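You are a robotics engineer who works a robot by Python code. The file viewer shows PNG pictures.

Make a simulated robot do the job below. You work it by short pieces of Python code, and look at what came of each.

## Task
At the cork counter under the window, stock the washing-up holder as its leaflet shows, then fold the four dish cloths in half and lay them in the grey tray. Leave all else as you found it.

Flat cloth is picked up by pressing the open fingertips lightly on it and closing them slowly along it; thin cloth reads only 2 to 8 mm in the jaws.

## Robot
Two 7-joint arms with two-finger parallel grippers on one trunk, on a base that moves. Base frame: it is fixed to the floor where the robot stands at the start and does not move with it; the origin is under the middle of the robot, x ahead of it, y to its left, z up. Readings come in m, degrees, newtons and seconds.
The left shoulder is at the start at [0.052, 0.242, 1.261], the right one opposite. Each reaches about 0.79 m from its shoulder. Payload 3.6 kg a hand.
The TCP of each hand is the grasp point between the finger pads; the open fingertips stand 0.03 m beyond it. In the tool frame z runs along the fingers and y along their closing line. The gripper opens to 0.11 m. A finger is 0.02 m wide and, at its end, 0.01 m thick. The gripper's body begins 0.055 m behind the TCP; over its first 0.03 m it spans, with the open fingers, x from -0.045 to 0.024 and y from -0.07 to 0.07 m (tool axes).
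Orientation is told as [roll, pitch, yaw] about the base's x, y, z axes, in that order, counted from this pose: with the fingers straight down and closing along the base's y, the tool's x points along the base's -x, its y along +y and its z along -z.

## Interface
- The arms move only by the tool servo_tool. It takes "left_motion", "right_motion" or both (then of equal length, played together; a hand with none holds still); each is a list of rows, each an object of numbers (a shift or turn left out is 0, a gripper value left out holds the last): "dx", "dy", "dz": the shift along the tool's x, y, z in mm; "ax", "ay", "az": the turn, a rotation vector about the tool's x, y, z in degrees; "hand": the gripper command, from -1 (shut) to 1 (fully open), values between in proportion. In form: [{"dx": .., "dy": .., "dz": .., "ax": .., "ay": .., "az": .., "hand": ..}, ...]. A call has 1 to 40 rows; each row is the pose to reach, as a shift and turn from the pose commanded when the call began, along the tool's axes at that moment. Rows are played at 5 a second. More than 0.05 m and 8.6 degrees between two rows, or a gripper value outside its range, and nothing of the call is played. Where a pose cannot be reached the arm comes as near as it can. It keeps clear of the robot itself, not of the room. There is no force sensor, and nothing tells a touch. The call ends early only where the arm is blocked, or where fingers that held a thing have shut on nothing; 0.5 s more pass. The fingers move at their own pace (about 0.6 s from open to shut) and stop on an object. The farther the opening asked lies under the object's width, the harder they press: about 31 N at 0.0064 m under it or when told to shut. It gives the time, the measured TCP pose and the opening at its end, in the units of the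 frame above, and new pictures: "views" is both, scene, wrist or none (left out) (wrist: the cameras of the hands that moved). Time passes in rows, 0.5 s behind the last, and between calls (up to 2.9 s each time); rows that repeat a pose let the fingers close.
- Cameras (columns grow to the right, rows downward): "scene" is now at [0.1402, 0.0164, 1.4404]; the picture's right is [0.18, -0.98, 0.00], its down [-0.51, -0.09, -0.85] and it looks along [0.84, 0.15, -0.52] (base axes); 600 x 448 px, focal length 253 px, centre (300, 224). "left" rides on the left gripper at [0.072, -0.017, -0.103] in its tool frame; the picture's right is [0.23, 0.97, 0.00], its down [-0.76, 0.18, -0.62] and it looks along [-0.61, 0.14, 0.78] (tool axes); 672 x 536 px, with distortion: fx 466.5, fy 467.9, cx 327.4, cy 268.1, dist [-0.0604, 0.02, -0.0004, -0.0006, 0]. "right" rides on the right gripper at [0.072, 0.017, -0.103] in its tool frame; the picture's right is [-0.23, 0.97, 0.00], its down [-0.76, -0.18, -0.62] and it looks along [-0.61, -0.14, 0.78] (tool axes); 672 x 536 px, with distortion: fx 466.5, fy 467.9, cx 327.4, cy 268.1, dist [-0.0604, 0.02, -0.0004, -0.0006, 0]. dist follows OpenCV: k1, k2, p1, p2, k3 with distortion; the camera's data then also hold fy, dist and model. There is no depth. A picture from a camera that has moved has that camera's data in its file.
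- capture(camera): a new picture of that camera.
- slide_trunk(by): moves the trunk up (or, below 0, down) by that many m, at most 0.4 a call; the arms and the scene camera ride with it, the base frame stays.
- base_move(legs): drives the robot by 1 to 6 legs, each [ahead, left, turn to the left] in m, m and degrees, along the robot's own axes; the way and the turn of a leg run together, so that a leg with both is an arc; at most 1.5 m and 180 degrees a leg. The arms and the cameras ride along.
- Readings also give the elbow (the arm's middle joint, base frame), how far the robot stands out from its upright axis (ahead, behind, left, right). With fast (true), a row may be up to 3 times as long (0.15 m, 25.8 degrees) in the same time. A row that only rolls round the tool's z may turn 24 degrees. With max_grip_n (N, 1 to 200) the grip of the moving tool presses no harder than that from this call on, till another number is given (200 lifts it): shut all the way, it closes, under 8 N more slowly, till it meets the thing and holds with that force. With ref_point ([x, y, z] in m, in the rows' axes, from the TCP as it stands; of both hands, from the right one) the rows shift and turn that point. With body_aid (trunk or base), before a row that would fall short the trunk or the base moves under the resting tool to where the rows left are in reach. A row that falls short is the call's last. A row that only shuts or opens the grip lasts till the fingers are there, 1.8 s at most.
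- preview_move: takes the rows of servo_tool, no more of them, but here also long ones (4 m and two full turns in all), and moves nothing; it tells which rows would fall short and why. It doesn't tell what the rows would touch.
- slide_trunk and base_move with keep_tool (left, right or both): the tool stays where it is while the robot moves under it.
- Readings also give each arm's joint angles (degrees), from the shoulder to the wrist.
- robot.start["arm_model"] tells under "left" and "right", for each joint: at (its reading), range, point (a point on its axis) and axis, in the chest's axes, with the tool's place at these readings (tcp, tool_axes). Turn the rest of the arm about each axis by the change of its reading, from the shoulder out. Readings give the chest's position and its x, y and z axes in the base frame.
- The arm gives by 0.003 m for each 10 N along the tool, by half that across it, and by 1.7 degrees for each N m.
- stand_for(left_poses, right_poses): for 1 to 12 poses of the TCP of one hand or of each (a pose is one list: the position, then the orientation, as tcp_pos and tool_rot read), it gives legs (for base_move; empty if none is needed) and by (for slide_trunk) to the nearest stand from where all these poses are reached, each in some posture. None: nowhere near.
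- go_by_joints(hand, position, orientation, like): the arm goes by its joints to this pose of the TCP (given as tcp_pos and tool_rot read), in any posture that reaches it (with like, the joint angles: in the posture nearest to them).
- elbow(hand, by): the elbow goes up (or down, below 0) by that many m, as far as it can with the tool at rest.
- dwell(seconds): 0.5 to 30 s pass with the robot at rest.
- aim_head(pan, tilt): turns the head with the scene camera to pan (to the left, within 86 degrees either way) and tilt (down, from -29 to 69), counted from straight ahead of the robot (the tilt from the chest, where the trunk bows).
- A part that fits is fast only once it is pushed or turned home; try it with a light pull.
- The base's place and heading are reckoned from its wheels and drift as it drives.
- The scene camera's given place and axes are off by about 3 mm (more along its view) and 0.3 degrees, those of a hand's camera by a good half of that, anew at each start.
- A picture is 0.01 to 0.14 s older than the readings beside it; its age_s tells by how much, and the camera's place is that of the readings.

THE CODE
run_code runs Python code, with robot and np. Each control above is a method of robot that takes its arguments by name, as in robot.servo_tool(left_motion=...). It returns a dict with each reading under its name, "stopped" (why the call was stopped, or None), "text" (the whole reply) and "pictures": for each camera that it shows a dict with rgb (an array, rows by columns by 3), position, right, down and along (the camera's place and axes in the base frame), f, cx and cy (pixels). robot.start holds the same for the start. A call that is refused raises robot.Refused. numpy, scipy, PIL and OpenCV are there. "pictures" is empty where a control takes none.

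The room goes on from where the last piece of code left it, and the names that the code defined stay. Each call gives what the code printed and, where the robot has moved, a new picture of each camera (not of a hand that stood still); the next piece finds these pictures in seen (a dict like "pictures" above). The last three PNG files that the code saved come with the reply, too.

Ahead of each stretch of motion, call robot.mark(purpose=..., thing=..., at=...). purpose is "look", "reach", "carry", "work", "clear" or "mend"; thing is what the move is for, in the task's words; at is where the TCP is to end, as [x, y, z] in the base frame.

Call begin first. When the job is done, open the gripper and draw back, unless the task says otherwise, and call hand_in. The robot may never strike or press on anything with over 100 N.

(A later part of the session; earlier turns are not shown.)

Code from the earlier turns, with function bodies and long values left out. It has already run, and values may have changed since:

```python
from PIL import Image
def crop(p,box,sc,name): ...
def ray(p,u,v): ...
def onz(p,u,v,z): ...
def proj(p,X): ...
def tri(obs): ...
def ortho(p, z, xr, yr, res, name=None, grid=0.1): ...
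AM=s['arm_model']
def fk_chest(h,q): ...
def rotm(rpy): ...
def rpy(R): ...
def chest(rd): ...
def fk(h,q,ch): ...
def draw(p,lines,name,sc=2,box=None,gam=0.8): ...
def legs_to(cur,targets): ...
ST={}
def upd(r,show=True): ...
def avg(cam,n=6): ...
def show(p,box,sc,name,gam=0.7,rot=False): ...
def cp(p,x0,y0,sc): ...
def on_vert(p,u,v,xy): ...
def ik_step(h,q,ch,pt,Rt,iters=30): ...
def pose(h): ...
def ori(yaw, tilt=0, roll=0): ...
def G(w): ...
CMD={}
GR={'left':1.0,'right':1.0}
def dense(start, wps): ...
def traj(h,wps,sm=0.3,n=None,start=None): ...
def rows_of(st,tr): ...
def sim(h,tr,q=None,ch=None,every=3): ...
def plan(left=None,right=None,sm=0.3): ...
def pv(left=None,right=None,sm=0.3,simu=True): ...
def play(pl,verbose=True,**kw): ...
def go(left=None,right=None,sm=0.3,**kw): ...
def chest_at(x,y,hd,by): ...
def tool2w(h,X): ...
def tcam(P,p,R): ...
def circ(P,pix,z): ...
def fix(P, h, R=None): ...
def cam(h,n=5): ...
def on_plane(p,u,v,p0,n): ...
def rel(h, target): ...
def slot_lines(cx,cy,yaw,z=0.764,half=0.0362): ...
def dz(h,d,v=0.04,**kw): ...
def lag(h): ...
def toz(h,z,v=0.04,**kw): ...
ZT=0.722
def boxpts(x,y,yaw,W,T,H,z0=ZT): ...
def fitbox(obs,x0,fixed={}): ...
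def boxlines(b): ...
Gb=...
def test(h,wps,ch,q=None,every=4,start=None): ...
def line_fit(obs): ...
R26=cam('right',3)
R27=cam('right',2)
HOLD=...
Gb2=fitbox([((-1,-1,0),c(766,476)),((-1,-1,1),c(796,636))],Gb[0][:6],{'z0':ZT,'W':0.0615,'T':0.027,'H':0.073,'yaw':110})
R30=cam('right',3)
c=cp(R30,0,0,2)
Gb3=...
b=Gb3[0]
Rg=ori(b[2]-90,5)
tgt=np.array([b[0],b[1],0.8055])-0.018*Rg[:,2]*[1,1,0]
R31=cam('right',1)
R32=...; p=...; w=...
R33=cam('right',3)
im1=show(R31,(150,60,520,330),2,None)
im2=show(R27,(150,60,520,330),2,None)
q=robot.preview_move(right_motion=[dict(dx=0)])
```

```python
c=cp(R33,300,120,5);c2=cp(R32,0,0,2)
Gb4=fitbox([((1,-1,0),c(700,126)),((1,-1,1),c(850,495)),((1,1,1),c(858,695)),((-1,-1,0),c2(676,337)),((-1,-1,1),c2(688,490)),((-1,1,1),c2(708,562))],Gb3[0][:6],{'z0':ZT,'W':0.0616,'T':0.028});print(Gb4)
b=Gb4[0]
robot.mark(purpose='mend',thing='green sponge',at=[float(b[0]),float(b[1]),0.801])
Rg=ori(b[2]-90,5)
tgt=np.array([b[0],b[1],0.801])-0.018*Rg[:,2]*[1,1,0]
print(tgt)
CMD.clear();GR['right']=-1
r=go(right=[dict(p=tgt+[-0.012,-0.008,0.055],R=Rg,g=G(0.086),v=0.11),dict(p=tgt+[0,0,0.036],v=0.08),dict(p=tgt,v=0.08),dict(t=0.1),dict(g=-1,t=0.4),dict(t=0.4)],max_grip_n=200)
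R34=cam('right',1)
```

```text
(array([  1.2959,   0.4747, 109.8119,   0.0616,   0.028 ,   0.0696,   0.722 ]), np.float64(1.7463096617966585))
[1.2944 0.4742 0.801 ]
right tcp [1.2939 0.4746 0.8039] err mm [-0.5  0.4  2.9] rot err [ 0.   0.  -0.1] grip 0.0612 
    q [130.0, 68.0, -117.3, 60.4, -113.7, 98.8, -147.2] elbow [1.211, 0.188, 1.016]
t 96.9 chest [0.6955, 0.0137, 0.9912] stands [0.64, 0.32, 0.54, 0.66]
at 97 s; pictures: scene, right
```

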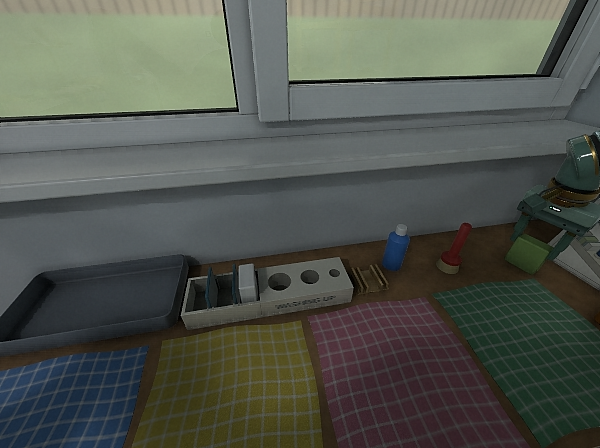

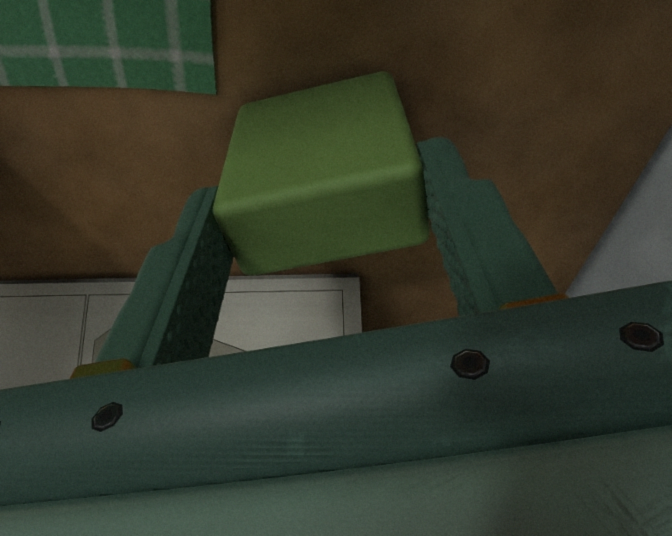

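```python
robot.mark(purpose='carry',thing='green sponge',at=[0.62,0.489,0.8095])
p=CMD['right'][0].copy()
w=[dict(p=p+[-0.003,-0.004,0.035],v=0.1),dict(p=[1.23,0.415,0.872],v=0.18),dict(p=[0.68,0.405,0.872],R=ori(1.2,5),v=0.23),dict(p=[0.618,0.408,0.868],v=0.15)]
r=go(right=w)
R35=cam('right',2)
draw(R35,HOLD,'a.png',sc=2,box=(0,0,672,400),gam=0.7);
```

```text
right tcp [0.6178 0.4083 0.8684] err mm [-0.2  0.3  0.4] rot err [-0.1 -0.2  0.2] grip 0.0612 
    q [127.2, -2.8, -95.4, 78.1, -111.6, 113.0, -46.6] elbow [0.8819, 0.3388, 1.063]
t 101.3 chest [0.6958, 0.0144, 0.991] stands [0.59, 0.32, 0.54, 0.3]
at 101 s; pictures: scene, right, a.png
```

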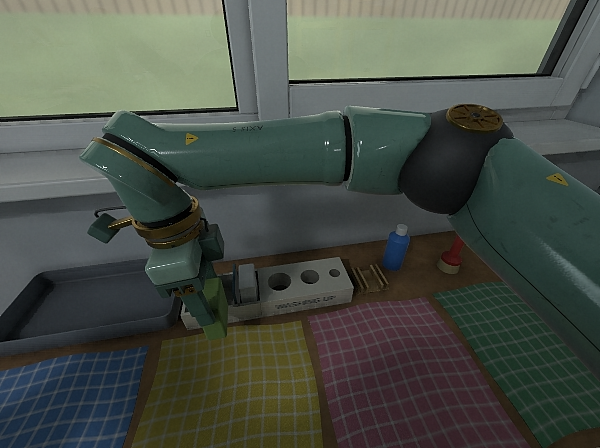

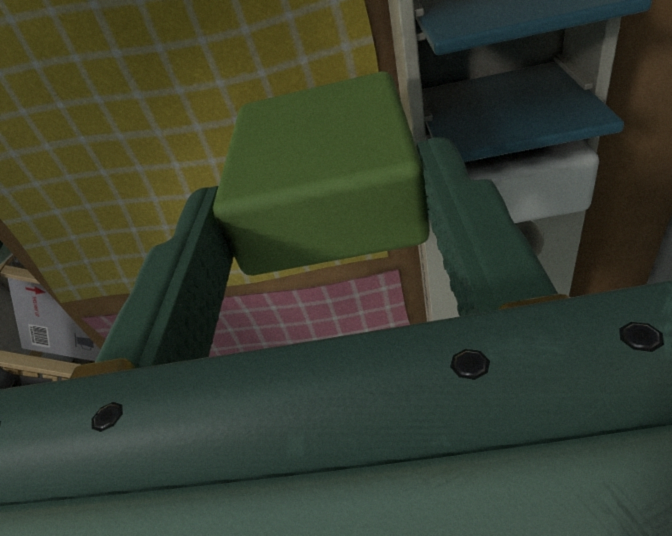

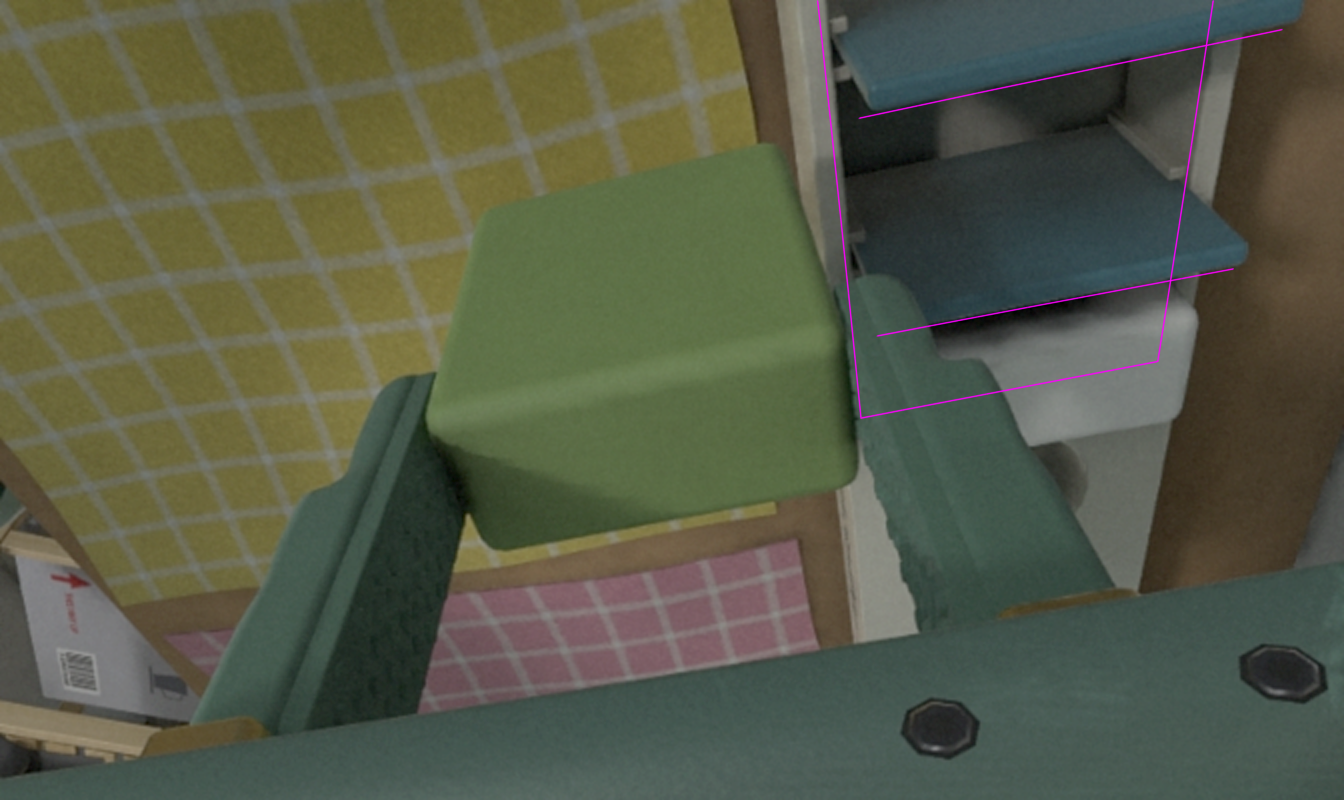

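```python
c=cp(R35,0,0,2)
A1=onz(*c(872,101),0.796);B1=onz(*c(1302,10),0.796);B2=onz(*c(1247,250),0.796);A2=onz(*c(935,316),0.796);print(A1,B1,A2,B2)
print('walls',onz(*c(819,0),0.767),onz(*c(1212,60),0.767))
tp=pose('right')[0]
Gh=fitbox([((-1,-1,1),c(423,412)),((1,-1,1),c(843,322)),((-1,1,1),c(482,558)),((1,1,1),c(862,483)),((-1,-1,0),c(482,211)),((1,-1,0),c(776,140))],[tp[0],tp[1],91,0.0615,0.028,0.070,tp[2]-0.082],{'W':0.0615,'H':0.07,'z0':tp[2]-0.082});print(Gh,tp)
mid=(A1[0]+B1[0]+A2[0]+B2[0])/4
tx=mid-(Gh[0][0]-tp[0]);ty=0.4895
print(tx,ty)
p=rel('right',[tx,ty,0.858])
r=go(right=[dict(p=p+[0,-0.06,0.006],v=0.1),dict(p=p,v=0.1),dict(t=0.1),dict(p=rel('right',[tx,ty,0.8095]),v=0.06)],sm=0.25)
R36=cam('right',1)
```

```text
[0.5985 0.4535 0.796 ] [0.5976 0.5268 0.796 ] [0.6447 0.4642 0.796 ] [0.6424 0.527  0.796 ]
walls [0.5881 0.4495 0.767 ] [0.6148 0.528  0.767 ]
(array([ 0.6197,  0.4076, 91.5708,  0.0615,  0.0284,  0.07  ,  0.7864]), np.float64(3.223889327565871)) [0.6178 0.4083 0.8684]
0.6188499466662977 0.4895
right tcp [0.6188 0.4896 0.8111] err mm [-0.2  0.4  2. ] rot err [ 0.3  0.  -0.3] grip 0.0612 
    q [120.4, -8.9, -102.0, 55.2, -112.0, 107.3, -60.4] elbow [0.8502, 0.3391, 1.0228]
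t 103.6 chest [0.6958, 0.0139, 0.9912] stands [0.67, 0.32, 0.54, 0.3]
at 104 s; pictures: scene, right
```

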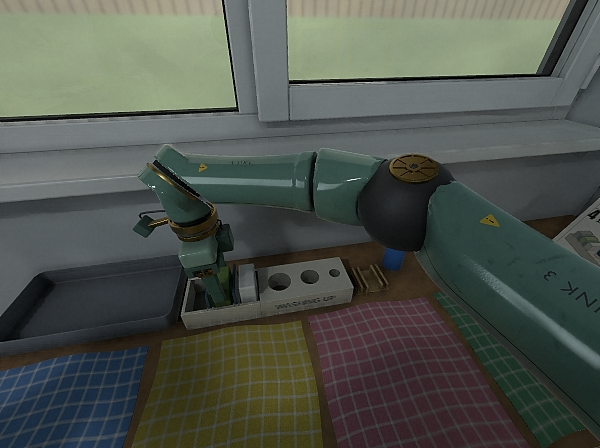

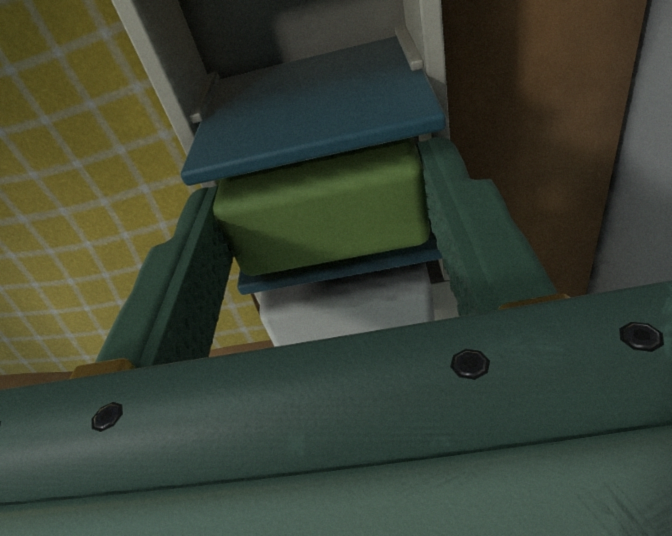

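```python
c2=cp(R32,0,0,2)
print('steel',onz(*c2(78,335),ZT),onz(*c2(0,315),ZT),'orange',circ(R32,[c2(*k)[1:] for k in[(208,358),(250,340),(300,358),(321,400)]],ZT))
POST=np.array([1.205,-0.135])
def segd(a,b,c):
    a=a[:2];b=b[:2];t=np.clip((c-a)@(b-a)/((b-a)@(b-a)),0,1);return np.linalg.norm(a+t*(b-a)-c)
def sim(h,tr,q=None,ch=None,every=3):
    q=q if q is not None else ST[h+'_joint angles'];ch=ch or chest(ST);dm=9
    for i,(p,R,g) in enumerate(tr):
        q,e,pts=ik_step(h,q,ch,p,R)
        dm=min(dm,segd(pts[1],pts[3],POST),segd(pts[3],pts[5],POST))
        if i%every==0 or i==len(tr)-1 or e>0.002: print(i,'p',p.round(3),'q',q.round(0),'err %.3f'%e,'elb',pts[3].round(2),'wr',pts[5].round(2))
    print('least distance to shelf post %.3f'%dm)
    return q
p=CMD['right'][0].copy()
w=[dict(p=p+[0,0,0.045],v=0.12),dict(p=[0.68,0.425,0.88],v=0.18),dict(p=[1.15,0.33,0.88],R=ori(-5,4),g=G(0.08),v=0.23),dict(p=[1.30,0.24,0.865],R=ori(-10,4),v=0.17),dict(p=[1.313,0.236,0.80],v=0.08)]
pv(right=w)
```

```text
steel [1.3086 0.2619 0.722 ] [1.3036 0.2406 0.722 ] orange (array([1.3235, 0.3145]), np.float64(0.03578689086174807), np.float64(0.0002819166465372197))
right 26 rows
0 p [0.619 0.489 0.817] q [ 121.   -9. -102.   55. -112.  108.  -61.] err 0.000 elb [0.85 0.34 1.03] wr [0.6  0.49 1.01]
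3 p [0.651 0.456 0.867] q [ 128.    0.  -99.   72. -110.  111.  -55.] err 0.000 elb [0.9  0.34 1.06] wr [0.63 0.46 1.06]
6 p [0.758 0.409 0.88 ] q [ 130.   23.  -97.  101. -110.  112.  -47.] err 0.000 elb [1.02 0.33 1.08] wr [0.74 0.41 1.07]
9 p [0.891 0.382 0.88 ] q [ 135.   48. -101.  118. -112.  113.  -54.] err 0.000 elb [1.14 0.26 1.07] wr [0.88 0.38 1.07]
12 p [1.025 0.355 0.88 ] q [ 145.   72. -110.  124. -119.  121.  -76.] err 0.000 elb [1.22 0.16 1.04] wr [1.01 0.36 1.07]
15 p [1.154 0.326 0.879] q [ 154.   92. -115.  118. -139.  139. -110.] err 0.000 elb [1.25 0.07 0.99] wr [1.14 0.33 1.07]
18 p [1.242 0.275 0.871] q [ 148.  105. -103.  112. -158.  152. -137.] err 0.000 elb [1.25 0.01 0.95] wr [1.23 0.28 1.06]
21 p [1.303 0.239 0.85 ] q [ 143.  112.  -99.  106. -160.  148. -146.] err 0.000 elb [ 1.24 -0.02  0.93] wr [1.29 0.24 1.04]
24 p [1.312 0.236 0.805] q [ 150.  116. -110.  105. -160.  140. -143.] err 0.000 elb [ 1.23 -0.03  0.91] wr [1.3  0.24 0.99]
25 p [1.313 0.236 0.8  ] q [ 151.  116. -111.  105. -160.  139. -143.] err 0.000 elb [ 1.23 -0.03  0.9 ] wr [1.3  0.24 0.99]
least distance to shelf post 0.108
every row is in reach
at 104 s; pictures: scene
```

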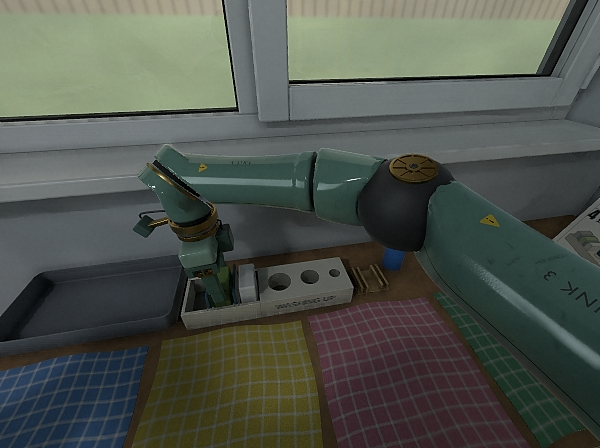

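```python
def raise_elbow(h,q,ch,by):
    q=np.array(q,float);p0,R0,pts,axs=fk(h,q,ch);z0=pts[3][2];rg=np.array(AM[h]['range'])
    for it in range(400):
        p,R,pts,axs=fk(h,q,ch)
        if (pts[3][2]-z0-by)*np.sign(by)>=0: break
        J=np.vstack([np.cross(axs,p-pts).T,0.3*axs.T]);n=np.linalg.svd(J)[2][-1]
        if (fk(h,q+n*0.5,ch)[2][3][2]-pts[3][2])*by<0: n=-n
        q2,e,_=ik_step(h,q+n*0.7,ch,p0,R0)
        if np.any(q2<rg[:,0]+3) or np.any(q2>rg[:,1]-3): break
        q=q2
    return q
ch=chest(ST)
for by in(0.05,0.09):
    print('--- by',by)
    q,e=test('right',[dict(p=p+[0,0,0.045],v=0.12),dict(p=[0.68,0.425,0.88],v=0.18)],ch,every=20)
    q=raise_elbow('right',q,ch,by);print(q.round(0),fk('right',q,ch)[2][3])
    q,e=test('right',w[2:],ch,q,start=e,every=5)
    q,e=test('right',[dict(p=[1.30,0.245,0.87]),dict(p=[0.62,0.405,0.872],R=ori(1,4)),dict(p=[0.575,0.41,0.865]),dict(p=[0.575,0.4895,0.858]),dict(p=[0.575,0.4895,0.808])],ch,q,start=e,every=7)
```

```text
--- by 0.05
0 p [0.619 0.489 0.817] q [ 121.   -9. -102.   55. -112.  108.  -61.] err 0.000 elb [0.85 0.34 1.03] wr [0.6  0.49 1.01]
5 p [0.68  0.425 0.88 ] q [ 129.    8.  -97.   86. -110.  112.  -49.] err 0.000 elb [0.94 0.34 1.08] wr [0.66 0.42 1.07]
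least distance to shelf post 0.320
[ 141.    5. -112.   86.  -90.   96.  -47.] [0.9272 0.3196 1.1265]
0 p [0.695 0.422 0.88 ] q [ 141.    8. -112.   89.  -90.   96.  -46.] err 0.000 elb [0.94 0.32 1.13] wr [0.68 0.42 1.07]
5 p [0.907 0.379 0.88 ] q [ 153.   46. -123.  120.  -97.   96.  -52.] err 0.000 elb [1.14 0.24 1.13] wr [0.89 0.38 1.07]
10 p [1.125 0.335 0.88 ] q [ 169.   87. -132.  119. -132.  132. -100.] err 0.000 elb [1.25 0.09 1.  ] wr [1.11 0.34 1.07]
15 p [1.274 0.256 0.868] q [ 147.  109. -101.  109. -164.  155. -147.] err 0.000 elb [ 1.24 -0.01  0.94] wr [1.26 0.26 1.06]
20 p [1.312 0.236 0.805] q [ 154.  116. -112.  105. -164.  143. -146.] err 0.000 elb [ 1.23 -0.03  0.9 ] wr [1.3  0.24 0.99]
21 p [1.313 0.236 0.8  ] q [ 155.  117. -113.  105. -164.  142. -146.] err 0.000 elb [ 1.23 -0.03  0.9 ] wr [1.3  0.24 0.99]
least distance to shelf post 0.111
0 p [1.311 0.238 0.813] q [ 153.  115. -110.  105. -164.  145. -147.] err 0.000 elb [ 1.23 -0.02  0.9 ] wr [1.3  0.24 1.  ]
7 p [1.098 0.293 0.871] q [ 170.   93. -130.  131. -136.  139.  -95.] err 0.000 elb [1.25 0.07 0.98] wr [1.08 0.29 1.06]
14 p [0.834 0.355 0.871] q [ 163.   26. -134.  122.  -76.   73.  -38.] err 0.000 elb [1.05 0.24 1.2 ] wr [0.82 0.36 1.06]
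21 p [0.581 0.42  0.865] q [ 146.  -18. -125.   66.  -65.   87.  -51.] err 0.000 elb [0.81 0.29 1.13] wr [0.57 0.42 1.05]
25 p [0.575 0.489 0.808] q [ 127.  -23. -124.   39.  -81.   97.  -65.] err 0.000 elb [0.78 0.31 1.04] wr [0.56 0.49 1.  ]
least distance to shelf post 0.114
--- by 0.09
0 p [0.619 0.489 0.817] q [ 121.   -9. -102.   55. -112.  108.  -61.] err 0.000 elb [0.85 0.34 1.03] wr [0.6  0.49 1.01]
5 p [0.68  0.425 0.88 ] q [ 129.    8.  -97.   86. -110.  112.  -49.] err 0.000 elb [0.94 0.34 1.08] wr [0.66 0.42 1.07]
least distance to shelf post 0.320
[ 150.   -0. -125.   86.  -71.   84.  -49.] [0.9032 0.2937 1.1658]
0 p [0.695 0.422 0.88 ] q [ 151.    2. -125.   89.  -71.   83.  -48.] err 0.000 elb [0.92 0.29 1.17] wr [0.68 0.42 1.07]
5 p [0.907 0.379 0.88 ] q [ 164.   39. -137.  120.  -85.   83.  -52.] err 0.000 elb [1.11 0.22 1.17] wr [0.89 0.38 1.07]
10 p [1.125 0.335 0.88 ] q [ 170.   87. -133.  119. -132.  132. -100.] err 0.000 elb [1.25 0.09 1.01] wr [1.11 0.34 1.07]
15 p [1.274 0.256 0.868] q [ 147.  109. -101.  109. -164.  155. -147.] err 0.000 elb [ 1.24 -0.01  0.94] wr [1.26 0.26 1.06]
20 p [1.312 0.236 0.805] q [ 154.  116. -112.  105. -164.  143. -146.] err 0.000 elb [ 1.23 -0.03  0.9 ] wr [1.3  0.24 0.99]
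21 p [1.313 0.236 0.8  ] q [ 155.  117. -113.  105. -164.  142. -146.] err 0.000 elb [ 1.23 -0.03  0.9 ] wr [1.3  0.24 0.99]
least distance to shelf post 0.111
0 p [1.311 0.238 0.813] q [ 153.  115. -110.  105. -164.  145. -147.] err 0.000 elb [ 1.23 -0.02  0.9 ] wr [1.3  0.24 1.  ]
7 p [1.098 0.293 0.871] q [ 170.   93. -130.  131. -136.  139.  -95.] err 0.000 elb [1.25 0.07 0.98] wr [1.08 0.29 1.06]
14 p [0.834 0.355 0.871] q [ 163.   26. -134.  122.  -76.   73.  -38.] err 0.000 elb [1.05 0.24 1.2 ] wr [0.82 0.36 1.06]
21 p [0.581 0.42  0.865] q [ 146.  -18. -125.   66.  -65.   87.  -51.] err 0.000 elb [0.81 0.29 1.13] wr [0.57 0.42 1.05]
25 p [0.575 0.489 0.808] q [ 127.  -23. -124.   39.  -81.   97.  -65.] err 0.000 elb [0.78 0.31 1.04] wr [0.56 0.49 1.  ]
least distance to shelf post 0.114
at 104 s; pictures: none, as the robot has not moved
```

```python
c0,C0=chest(ST);ch2=(c0+[-0.10,-0.002,0],C0)
q,e=test('right',[dict(p=p+[0,0,0.045],v=0.12),dict(p=[0.68,0.425,0.88],v=0.18)],ch,every=20)
e=(e[0]+[-0.1,0,0],e[1])
q,e=test('right',[dict(p=[1.15,0.33,0.88],R=ori(-5,10),g=G(0.08),v=0.23),dict(p=[1.30,0.24,0.865],R=ori(-10,10),v=0.17),dict(p=[1.313,0.236,0.80],v=0.08)],ch2,q,start=e,every=5)
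q,e=test('right',[dict(p=[1.30,0.245,0.87]),dict(p=[0.62,0.405,0.872],R=ori(1,10)),dict(p=[0.575,0.41,0.865]),dict(p=[0.575,0.4895,0.858]),dict(p=[0.575,0.4895,0.808])],ch2,q,start=e,every=7)
print('orange')
q,e=test('right',[dict(p=[0.6,0.44,0.88]),dict(p=[1.28,0.3,0.88],R=ori(25,25)),dict(p=[1.3235,0.3145,0.80]),dict(p=[1.3,0.31,0.88]),dict(p=[0.79,0.49,0.87],R=ori(85,25)),dict(p=[0.79,0.49,0.805])],ch2,q,start=e,every=6)
print('blue')
q,e=test('right',[dict(p=[0.8,0.45,0.87]),dict(p=[0.98,0.5,0.86],R=ori(80,30)),dict(p=[0.995,0.545,0.80]),dict(p=[0.97,0.5,0.88]),dict(p=[0.73,0.49,0.87],R=ori(90,30)),dict(p=[0.73,0.49,0.805])],ch2,q,start=e,every=5)
```

```text
0 p [0.619 0.489 0.817] q [ 121.   -9. -102.   55. -112.  108.  -61.] err 0.000 elb [0.85 0.34 1.03] wr [0.6  0.49 1.01]
5 p [0.68  0.425 0.88 ] q [ 129.    8.  -97.   86. -110.  112.  -49.] err 0.000 elb [0.94 0.34 1.08] wr [0.66 0.42 1.07]
least distance to shelf post 0.320
0 p [0.595 0.423 0.88 ] q [ 130.   10.  -97.   89. -110.  112.  -49.] err 0.000 elb [0.85 0.34 1.08] wr [0.58 0.42 1.07]
5 p [0.811 0.386 0.88 ] q [ 137.   49. -104.  117. -113.  115.  -58.] err 0.000 elb [1.05 0.25 1.07] wr [0.79 0.39 1.07]
10 p [1.032 0.35  0.88 ] q [ 156.   83. -121.  117. -136.  133. -101.] err 0.000 elb [1.14 0.1  1.02] wr [1.   0.35 1.07]
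15 p [1.216 0.29  0.873] q [ 148.  102. -105.   98. -164.  147. -147.] err 0.000 elb [1.15 0.03 0.96] wr [1.18 0.29 1.06]
20 p [1.306 0.238 0.834] q [ 149.  108. -106.   84. -164.  135. -155.] err 0.000 elb [ 1.14 -0.    0.94] wr [1.27 0.24 1.02]
23 p [1.313 0.236 0.8  ] q [ 156.  110. -115.   83. -163.  130. -153.] err 0.000 elb [ 1.14 -0.    0.92] wr [1.28 0.24 0.99]
least distance to shelf post 0.147
0 p [1.311 0.238 0.813] q [ 154.  109. -112.   84. -164.  131. -154.] err 0.000 elb [ 1.14 -0.    0.92] wr [1.28 0.24 1.  ]
7 p [1.098 0.293 0.871] q [ 159.  100. -117.  120. -163.  156. -129.] err 0.000 elb [1.15 0.04 0.95] wr [1.06 0.3  1.06]
14 p [0.834 0.355 0.871] q [ 165.   42. -139.  125.  -92.   88.  -50.] err 0.000 elb [1.02 0.21 1.17] wr [0.8  0.36 1.06]
21 p [0.581 0.42  0.865] q [ 150.   -4. -127.   85.  -71.   86.  -49.] err 0.000 elb [0.78 0.29 1.16] wr [0.55 0.42 1.05]
25 p [0.575 0.489 0.808] q [ 137.  -10. -132.   65.  -75.   87.  -59.] err 0.000 elb [0.75 0.32 1.1 ] wr [0.54 0.49 1.  ]
least distance to shelf post 0.148
orange
0 p [0.579 0.482 0.819] q [ 139.   -8. -132.   68.  -74.   87.  -58.] err 0.000 elb [0.76 0.32 1.11] wr [0.55 0.48 1.01]
6 p [0.754 0.408 0.88 ] q [ 161.   21. -136.  110.  -81.   83.  -56.] err 0.000 elb [0.92 0.25 1.2 ] wr [0.71 0.4  1.06]
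12 p [0.987 0.36  0.88 ] q [ 170.   72. -140.  126. -129.  118.  -97.] err 0.000 elb [1.12 0.13 1.07] wr [0.93 0.34 1.06]
18 p [1.22  0.312 0.88 ] q [ 151.  105. -108.  107. -164.  131. -162.] err 0.000 elb [1.15 0.01 0.94] wr [1.15 0.28 1.05]
24 p [1.294 0.313 0.873] q [ 157.  105. -112.   93. -161.  120. -172.] err 0.000 elb [1.15 0.02 0.94] wr [1.22 0.28 1.04]
30 p [1.075 0.39  0.876] q [ 170.   92. -134.  120. -145.  114. -150.] err 0.000 elb [1.15 0.07 0.98] wr [1.02 0.33 1.05]
36 p [0.85  0.469 0.871] q [ 163.   43. -144.  119. -109.   67. -118.] err 0.000 elb [1.03 0.21 1.16] wr [0.83 0.39 1.04]
40 p [0.79  0.49  0.805] q [ 152.   31. -143.  114. -112.   54. -108.] err 0.000 elb [0.98 0.27 1.14] wr [0.78 0.41 0.98]
least distance to shelf post 0.156
blue
0 p [0.792 0.483 0.816] q [ 154.   32. -143.  116. -111.   55. -108.] err 0.000 elb [0.98 0.26 1.15] wr [0.78 0.4  0.99]
5 p [0.917 0.483 0.863] q [ 164.   56. -146.  117. -115.   66. -132.] err 0.000 elb [1.08 0.18 1.12] wr [0.9  0.39 1.03]
10 p [0.982 0.522 0.841] q [ 158.   60. -147.  105. -115.   60. -140.] err 0.000 elb [1.09 0.18 1.09] wr [0.97 0.43 1.01]
15 p [0.826 0.494 0.874] q [ 163.   38. -146.  117. -109.   56. -117.] err 0.000 elb [1.01 0.22 1.17] wr [0.82 0.4  1.04]
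20 p [0.73  0.49  0.805] q [ 153.   19. -145.  115. -116.   47.  -93.] err 0.000 elb [0.91 0.28 1.16] wr [0.73 0.39 0.97]
least distance to shelf post 0.320
at 104 s; pictures: none, as the robot has not moved
```

```python
q0,e0=test('right',[dict(p=p+[0,0,0.045],v=0.12),dict(p=[0.72,0.425,0.88],v=0.18)],ch,every=20)
for chx,name,lam in((ch2,'low',-8),((np.array([0.597,-0.021,1.0625]),chest_at(0.6,-0.12,91.9,-0.2)[1]),'high',0)):
    print('-----',name,lam)
    e=(e0[0]+[-0.1,0,0],e0[1])
    q,e=test('right',[dict(p=[1.15,0.33,0.88],R=ori(-5,lam),g=G(0.08),v=0.23),dict(p=[1.30,0.24,0.865],R=ori(-10,lam),v=0.17),dict(p=[1.313,0.236,0.80],v=0.08)],chx,q0,start=e,every=7)
    q,e=test('right',[dict(p=[1.30,0.245,0.87]),dict(p=[0.62,0.405,0.872],R=ori(1,lam)),dict(p=[0.575,0.41,0.865]),dict(p=[0.575,0.4895,0.858]),dict(p=[0.575,0.4895,0.808])],chx,q,start=e,every=12)
    print('orange')
    q,e=test('right',[dict(p=[0.6,0.44,0.88]),dict(p=[1.28,0.3,0.88],R=ori(5,20)),dict(p=[1.3235,0.3145,0.80]),dict(p=[1.3,0.31,0.88]),dict(p=[0.79,0.49,0.87],R=ori(75,20)),dict(p=[0.79,0.49,0.805])],chx,q,start=e,every=7)
```

```text
0 p [0.619 0.489 0.817] q [ 121.   -9. -102.   55. -112.  108.  -61.] err 0.000 elb [0.85 0.34 1.03] wr [0.6  0.49 1.01]
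6 p [0.72  0.425 0.88 ] q [ 130.   15.  -97.   92. -110.  112.  -50.] err 0.000 elb [0.98 0.34 1.08] wr [0.7  0.42 1.07]
least distance to shelf post 0.320
----- low -8
0 p [0.635 0.422 0.88 ] q [ 130.   18.  -97.   95. -110.  112.  -50.] err 0.000 elb [0.89 0.33 1.08] wr [0.62 0.42 1.07]
7 p [0.941 0.368 0.88 ] q [ 141.   76. -106.  119. -115.  117.  -82.] err 0.000 elb [1.13 0.14 1.03] wr [0.95 0.37 1.07]
14 p [1.215 0.291 0.874] q [ 143.  100. -100.   85. -146.  144. -150.] err 0.000 elb [1.15 0.03 0.97] wr [1.24 0.29 1.06]
21 p [1.312 0.236 0.805] q [ 146.  103. -109.   65. -142.  130. -161.] err 0.000 elb [1.15 0.02 0.95] wr [1.34 0.23 0.99]
22 p [1.313 0.236 0.8  ] q [ 147.  103. -110.   65. -142.  128. -161.] err 0.000 elb [1.15 0.02 0.95] wr [1.34 0.23 0.99]
least distance to shelf post 0.163
0 p [1.311 0.238 0.813] q [ 145.  103. -107.   65. -143.  131. -162.] err 0.000 elb [1.15 0.02 0.95] wr [1.34 0.23 1.  ]
12 p [0.909 0.337 0.871] q [ 165.   76. -133.  127. -102.  102.  -70.] err 0.000 elb [1.13 0.12 1.05] wr [0.94 0.34 1.06]
24 p [0.575 0.489 0.821] q [ 134.    5. -121.   76.  -76.   75.  -53.] err 0.000 elb [0.83 0.33 1.09] wr [0.6  0.49 1.01]
25 p [0.575 0.489 0.808] q [ 133.    5. -121.   76.  -76.   74.  -52.] err 0.000 elb [0.83 0.34 1.08] wr [0.6  0.49 1.  ]
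least distance to shelf post 0.155
orange
0 p [0.579 0.482 0.819] q [ 135.    6. -121.   79.  -76.   74.  -51.] err 0.000 elb [0.84 0.33 1.09] wr [0.61 0.48 1.01]
7 p [0.793 0.4   0.88 ] q [ 158.   40. -132.  115.  -86.   84.  -58.] err 0.000 elb [1.02 0.23 1.15] wr [0.79 0.4  1.07]
14 p [1.065 0.344 0.88 ] q [ 170.   88. -134.  116. -143.  135. -116.] err 0.000 elb [1.15 0.08 1.  ] wr [1.03 0.34 1.07]
21 p [1.307 0.309 0.83 ] q [ 164.  102. -125.   84. -161.  120. -153.] err 0.000 elb [1.15 0.04 0.94] wr [1.24 0.3  1.01]
28 p [1.149 0.363 0.877] q [ 168.   94. -130.  109. -155.  129. -149.] err 0.000 elb [1.15 0.06 0.97] wr [1.09 0.33 1.06]
35 p [0.887 0.456 0.872] q [ 158.   51. -136.  116. -113.   84. -117.] err 0.000 elb [1.06 0.21 1.12] wr [0.86 0.4  1.05]
40 p [0.79  0.49  0.805] q [ 144.   35. -132.  110. -112.   70. -111.] err 0.000 elb [0.99 0.28 1.11] wr [0.77 0.43 0.98]
least distance to shelf post 0.174
----- high 0
0 p [0.635 0.422 0.88 ] q [ 115.   15. -103.   89. -113.  103.  -50.] err 0.000 elb [0.88 0.31 1.11] wr [0.62 0.42 1.07]
7 p [0.941 0.368 0.88 ] q [ 126.   69. -113.  114. -118.  103.  -75.] err 0.000 elb [1.12 0.14 1.1 ] wr [0.93 0.37 1.07]
14 p [1.215 0.291 0.874] q [ 135.   98. -115.   88. -133.  117. -129.] err 0.000 elb [1.15 0.01 1.04] wr [1.21 0.29 1.06]
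21 p [1.312 0.236 0.805] q [ 136.  100. -125.   68. -124.  101. -140.] err 0.000 elb [ 1.15 -0.    1.03] wr [1.31 0.24 1.  ]
22 p [1.313 0.236 0.8  ] q [ 136.  100. -127.   67. -123.  100. -139.] err 0.000 elb [ 1.15 -0.    1.03] wr [1.31 0.24 0.99]
least distance to shelf post 0.139
0 p [1.311 0.238 0.813] q [ 136.  100. -124.   68. -126.  103. -140.] err 0.000 elb [ 1.15 -0.    1.03] wr [1.31 0.24 1.  ]
12 p [0.909 0.337 0.871] q [ 133.   69. -123.  123. -114.   96.  -63.] err 0.000 elb [1.12 0.14 1.11] wr [0.91 0.34 1.06]
24 p [0.575 0.489 0.821] q [ 110.   -1. -110.   58. -101.   90.  -60.] err 0.000 elb [0.8  0.32 1.08] wr [0.57 0.49 1.01]
25 p [0.575 0.489 0.808] q [ 108.   -1. -111.   58. -101.   89.  -59.] err 0.000 elb [0.8  0.32 1.07] wr [0.57 0.49 1.  ]
least distance to shelf post 0.132
orange
0 p [0.579 0.482 0.819] q [ 110.    1. -110.   62. -102.   89.  -57.] err 0.000 elb [0.81 0.32 1.08] wr [0.58 0.48 1.01]
7 p [0.793 0.4   0.88 ] q [ 128.   40. -118.  108. -107.   93.  -55.] err 0.000 elb [1.01 0.25 1.15] wr [0.77 0.4  1.07]
14 p [1.065 0.344 0.88 ] q [ 150.   81. -139.  113. -133.  110.  -98.] err 0.000 elb [1.14 0.08 1.09] wr [1.02 0.34 1.06]
21 p [1.307 0.309 0.83 ] q [ 156.   94. -146.   78. -140.   94. -133.] err 0.000 elb [1.15 0.03 1.04] wr [1.24 0.3  1.01]
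28 p [1.149 0.363 0.877] q [ 160.   88. -147.  104. -141.  103. -129.] err 0.000 elb [1.15 0.05 1.07] wr [1.09 0.34 1.06]
35 p [0.887 0.456 0.872] q [ 144.   42. -146.  110. -110.   65. -107.] err 0.000 elb [1.03 0.21 1.2 ] wr [0.86 0.4  1.05]
40 p [0.79  0.49  0.805] q [ 132.   23. -145.   99. -106.   50. -103.] err 0.000 elb [0.94 0.28 1.17] wr [0.77 0.43 0.98]
least distance to shelf post 0.161
at 104 s; pictures: none, as the robot has not moved
```

```python
p=CMD['right'][0].copy()
robot.mark(purpose='clear',thing='green sponge',at=[0.70,0.425,0.88])
r=go(right=[dict(p=p+[0,0,0.0012],g=G(0.08),t=0.35),dict(t=0.2),dict(p=p+[0,0,0.045],v=0.12),dict(p=[0.70,0.425,0.88],R=ori(0,2),v=0.18)],sm=0.25)
robot.mark(purpose='reach',thing='steel scourer',at=[1.313,0.236,0.802])
r=upd(robot.base_move(legs=[[0,0.10,0]],keep_tool='right'),False);CMD.clear();print(ST['robot x, y, heading'],pose('right')[0])
w=[dict(p=[1.15,0.33,0.885],R=ori(-6,-8),g=G(0.08),v=0.23),dict(p=[1.30,0.24,0.868],R=ori(-10,-8),v=0.17)]
pv(right=w)
```

```text
right tcp [0.6998 0.4256 0.8812] err mm [-0.2  0.6  1.2] rot err [0.3 0.1 0.2] grip 0.0796 
    q [127.1, 13.5, -93.6, 91.0, -112.2, 111.7, -47.7] elbow [0.9709, 0.341, 1.065]
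t 106.0 chest [0.6958, 0.0136, 0.9923] stands [0.6, 0.32, 0.54, 0.34]
[0.6003, -0.1238, 92.3] [0.6978 0.425  0.8808]
right 17 rows
0 p [0.713 0.422 0.881] q [ 129.   33.  -96.  104. -112.  111.  -54.] err 0.000 elb [0.97 0.31 1.06] wr [0.71 0.42 1.07]
3 p [0.841 0.395 0.882] q [ 133.   58.  -99.  116. -112.  112.  -65.] err 0.000 elb [1.08 0.22 1.05] wr [0.84 0.39 1.07]
6 p [0.974 0.367 0.883] q [ 140.   80. -105.  115. -118.  120.  -90.] err 0.000 elb [1.14 0.12 1.02] wr [0.99 0.37 1.07]
9 p [1.107 0.339 0.885] q [ 145.   93. -105.  100. -131.  134. -122.] err 0.000 elb [1.15 0.06 0.98] wr [1.13 0.34 1.07]
12 p [1.208 0.295 0.878] q [ 142.   99.  -99.   86. -145.  143. -148.] err 0.000 elb [1.15 0.03 0.97] wr [1.23 0.29 1.07]
15 p [1.29  0.246 0.869] q [ 134.  101.  -91.   69. -151.  144. -166.] err 0.000 elb [1.15 0.02 0.97] wr [1.32 0.24 1.06]
16 p [1.3   0.24  0.868] q [ 133.  101.  -90.   67. -151.  144. -168.] err 0.000 elb [1.15 0.02 0.97] wr [1.33 0.24 1.06]
least distance to shelf post 0.166
every row is in reach
at 109 s; pictures: scene, right, left
```

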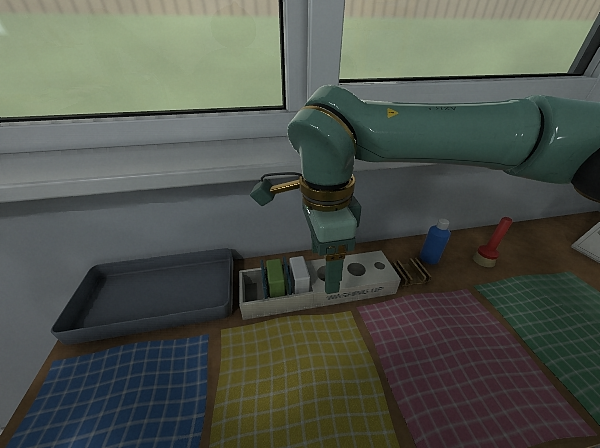

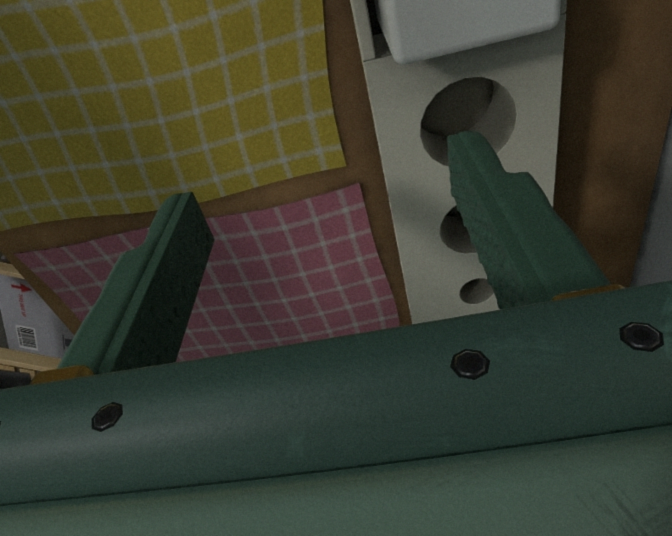

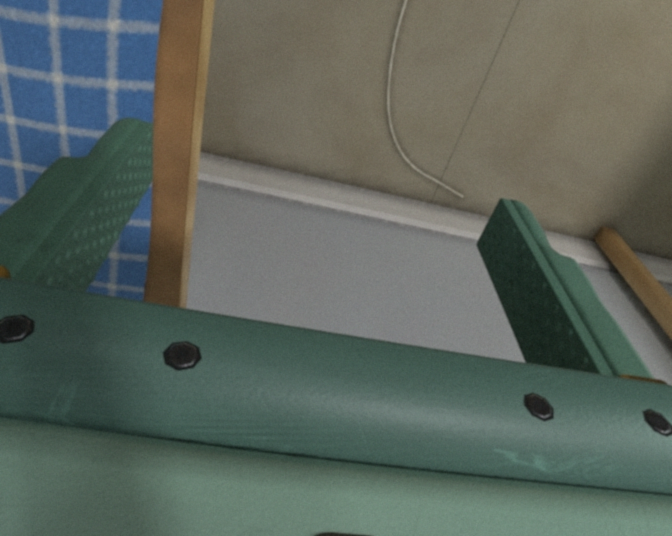

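```python
R37=cam('right',2);S37=seen['scene']
w=[dict(p=[1.15,0.32,0.885],R=ori(-8,-2),g=G(0.08),v=0.23),dict(p=[1.30,0.238,0.862],R=ori(-11,-2),v=0.17)]
r=go(right=w)
R38=cam('right',3)
Sb=[1.3155,0.233,79,0.0615,0.028,0.07,ZT]
draw(R38,boxlines(Sb),'a.png',sc=2,box=(0,0,672,400),gam=0.6);
```

```text
right tcp [1.2995 0.2375 0.8609] err mm [-0.5 -0.5 -1.1] rot err [ 0.1 -0.2 -0.1] grip 0.0796 
    q [107.3, 104.3, -74.2, 74.1, -135.4, 127.1, -151.7] elbow [1.1468, -0.0, 0.996]
t 112.9 chest [0.5951, 0.0102, 0.9915] stands [0.4, 0.32, 0.54, 0.77]
at 113 s; pictures: scene, right, a.png
```

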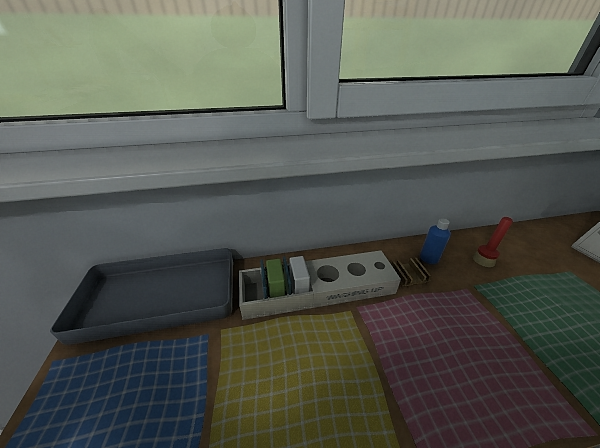

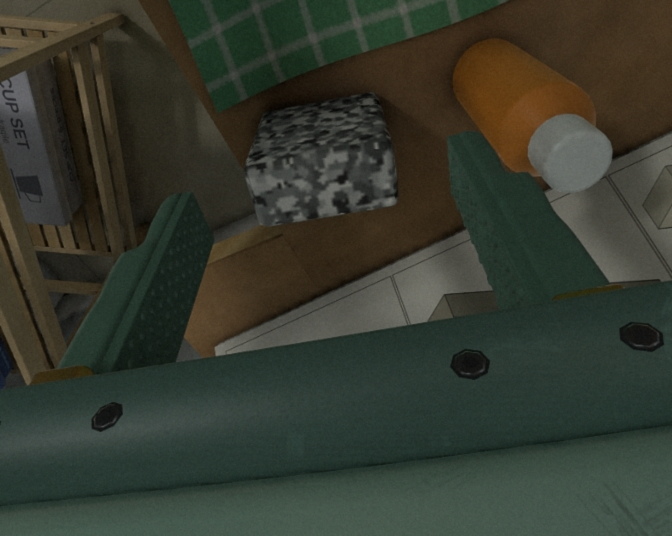

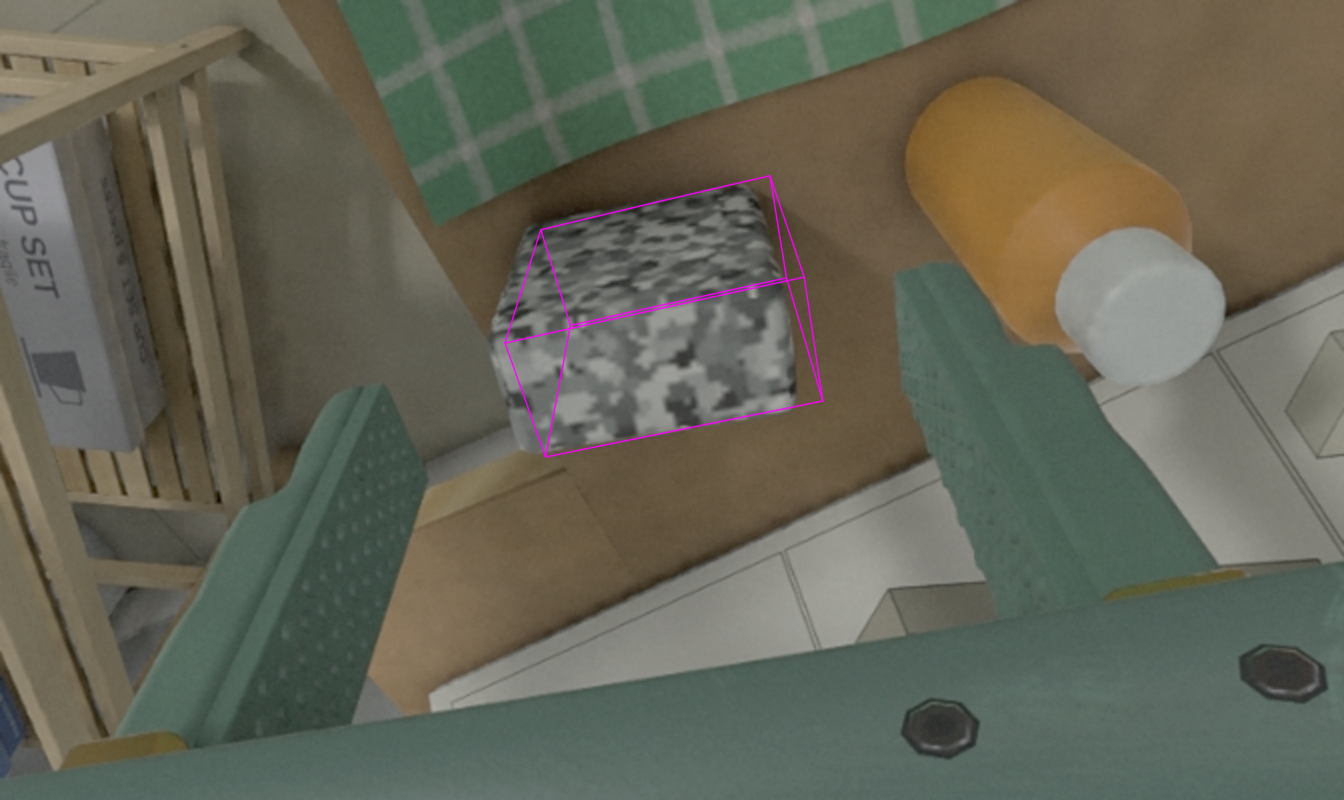

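```python
c=cp(R38,0,0,2)
Sb2=fitbox([((-1,-1,1),c(488,334)),((1,-1,1),c(785,277)),((-1,1,1),c(522,456)),((1,1,1),c(800,408)),((-1,-1,0),c(527,224)),((1,-1,0),c(750,181))],Sb[:6],{'z0':ZT});print(Sb2)
Ob=circ(R38,[c(*k)[1:] for k in[(907,175),(915,125),(945,90),(985,76),(1020,86)]],ZT+0.001);print('orange base',Ob)
for z in(0.81,0.815,0.82,0.825): print(z,circ(R38,[c(*k)[1:] for k in[(1226,310),(1205,270),(1160,252),(1110,270),(1084,320),(1105,370),(1145,385),(1195,365)]],z))
b=Sb2[0]
Rs=ori(b[2]-90,-2)
tgt=np.array([b[0],b[1],0.802])-0.018*Rs[:,2]*[1,1,0];print(tgt)
r=go(right=[dict(p=rel('right',tgt+[0,0,0.036]),R=Rs,g=G(0.076),v=0.08),dict(p=rel('right',tgt),v=0.08),dict(t=0.4),dict(g=-1,t=0.4),dict(t=0.3)])
R39=cam('right',1)
if 0.055<ST['right_grip_width']<0.066:
    robot.mark(purpose='carry',thing='steel scourer',at=[0.575,0.489,0.808])
    p=CMD['right'][0].copy()
    w=[dict(p=p+[-0.003,0,0.04],v=0.1),dict(p=[1.24,0.245,0.872],v=0.18),dict(p=[0.64,0.40,0.872],R=ori(1.2,-2),v=0.23),dict(p=[0.576,0.408,0.868],v=0.15)]
    r=go(right=w)
    R40=cam('right',2)
    draw(R40,HOLD,'a.png',sc=2,box=(0,0,672,400),gam=0.7);
```

```text
(array([ 1.3143,  0.2289, 76.8681,  0.061 ,  0.0294,  0.0689,  0.722 ]), np.float64(2.079656947357762))
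orange base (array([1.3227, 0.3158]), np.float64(0.0351250672559133), np.float64(0.00012148891066004336))
0.81 (array([1.3337, 0.3221]), np.float64(0.026065713586947255), np.float64(0.0014029165962629112))
0.815 (array([1.3305, 0.3204]), np.float64(0.025239888407703692), np.float64(0.001358468787603347))
0.82 (array([1.3274, 0.3187]), np.float64(0.02441406322854276), np.float64(0.00131402097898522))
0.825 (array([1.3242, 0.3169]), np.float64(0.023588238049423723), np.float64(0.0012695731704250937))
[1.3149 0.2288 0.802 ]
right tcp [1.3154 0.2296 0.8025] err mm [-0.   0.3 -0.6] rot err [-0.1 -0.1  0.2] grip 0.0609 
    q [109.5, 104.7, -87.0, 71.1, -124.4, 111.9, -145.0] elbow [1.1469, -0.002, 0.9879]
t 116.1 chest [0.595, 0.0101, 0.9916] stands [0.4, 0.32, 0.54, 0.79]
right tcp [0.5752 0.4076 0.8673] err mm [-0.8 -0.4 -0.7] rot err [-0.   0.1 -0. ] grip 0.0609 
    q [117.2, 12.3, -83.5, 93.3, -123.2, 117.1, -46.7] elbow [0.863, 0.3472, 1.018]
t 120.9 chest [0.5946, 0.01, 0.9923] stands [0.59, 0.32, 0.54, 0.34]
at 121 s; pictures: scene, right, a.png
```

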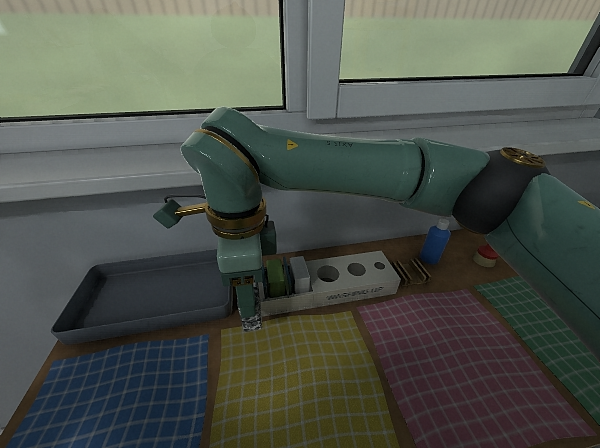

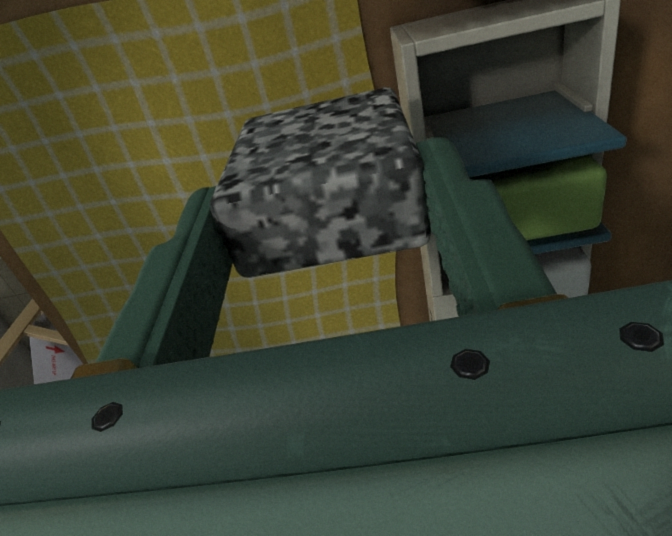

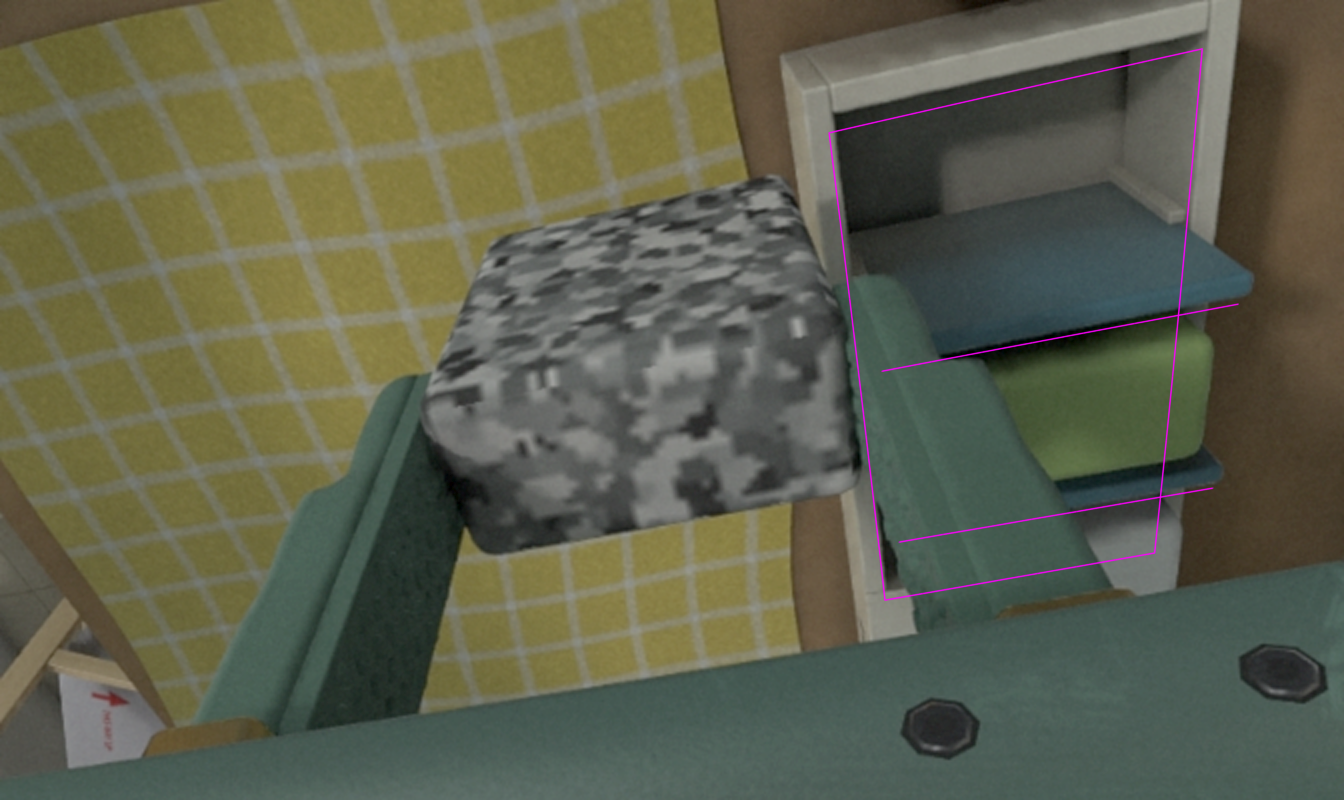

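```python
c=cp(R40,0,0,2)
A1=onz(*c(834,113),0.767);B1=onz(*c(1207,33),0.767);B2=onz(*c(1253,283),0.796);A2=onz(*c(935,350),0.796);print(A1,B1,A2,B2)
tp=pose('right')[0]
Sh=fitbox([((-1,-1,1),c(416,410)),((1,-1,1),c(843,320)),((-1,1,1),c(478,560)),((1,1,1),c(866,486)),((-1,-1,0),c(494,240)),((1,-1,0),c(783,171))],[tp[0],tp[1],91,0.0615,0.028,0.070,tp[2]-0.0805],{'W':0.0615,'H':0.07,'z0':tp[2]-0.0805});print(Sh,tp)
mid=((A1[0]+B1[0])/2+(A2[0]+B2[0])/2-0.0025)/2
tx=mid-(Sh[0][0]-tp[0]);ty=(A1[1]+B1[1])/2+0.0005
print(tx,ty)
p=rel('right',[tx,ty,0.856])
r=go(right=[dict(p=p+[0,-0.06,0.006],v=0.1),dict(p=p,v=0.1),dict(t=0.1),dict(p=rel('right',[tx,ty,0.8075]),v=0.06)],sm=0.25)
R41=cam('right',1)
```

```text
[0.5549 0.45   0.767 ] [0.5541 0.5257 0.767 ] [0.5984 0.4623 0.796 ] [0.5961 0.5264 0.796 ]
(array([ 0.5738,  0.407 , 91.2893,  0.0615,  0.0276,  0.07  ,  0.7868]), np.float64(2.7141089637507037)) [0.5752 0.4076 0.8673]
0.5760163816731259 0.4883573606129927
right tcp [0.5761 0.4893 0.8092] err mm [-0.7  0.5  1. ] rot err [ 0.1  0.1 -0. ] grip 0.0609 
    q [112.1, 7.7, -88.0, 72.6, -124.9, 109.7, -59.6] elbow [0.8371, 0.3501, 0.989]
t 123.2 chest [0.5946, 0.0093, 0.9929] stands [0.67, 0.32, 0.54, 0.32]
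at 123 s; pictures: scene, right
```

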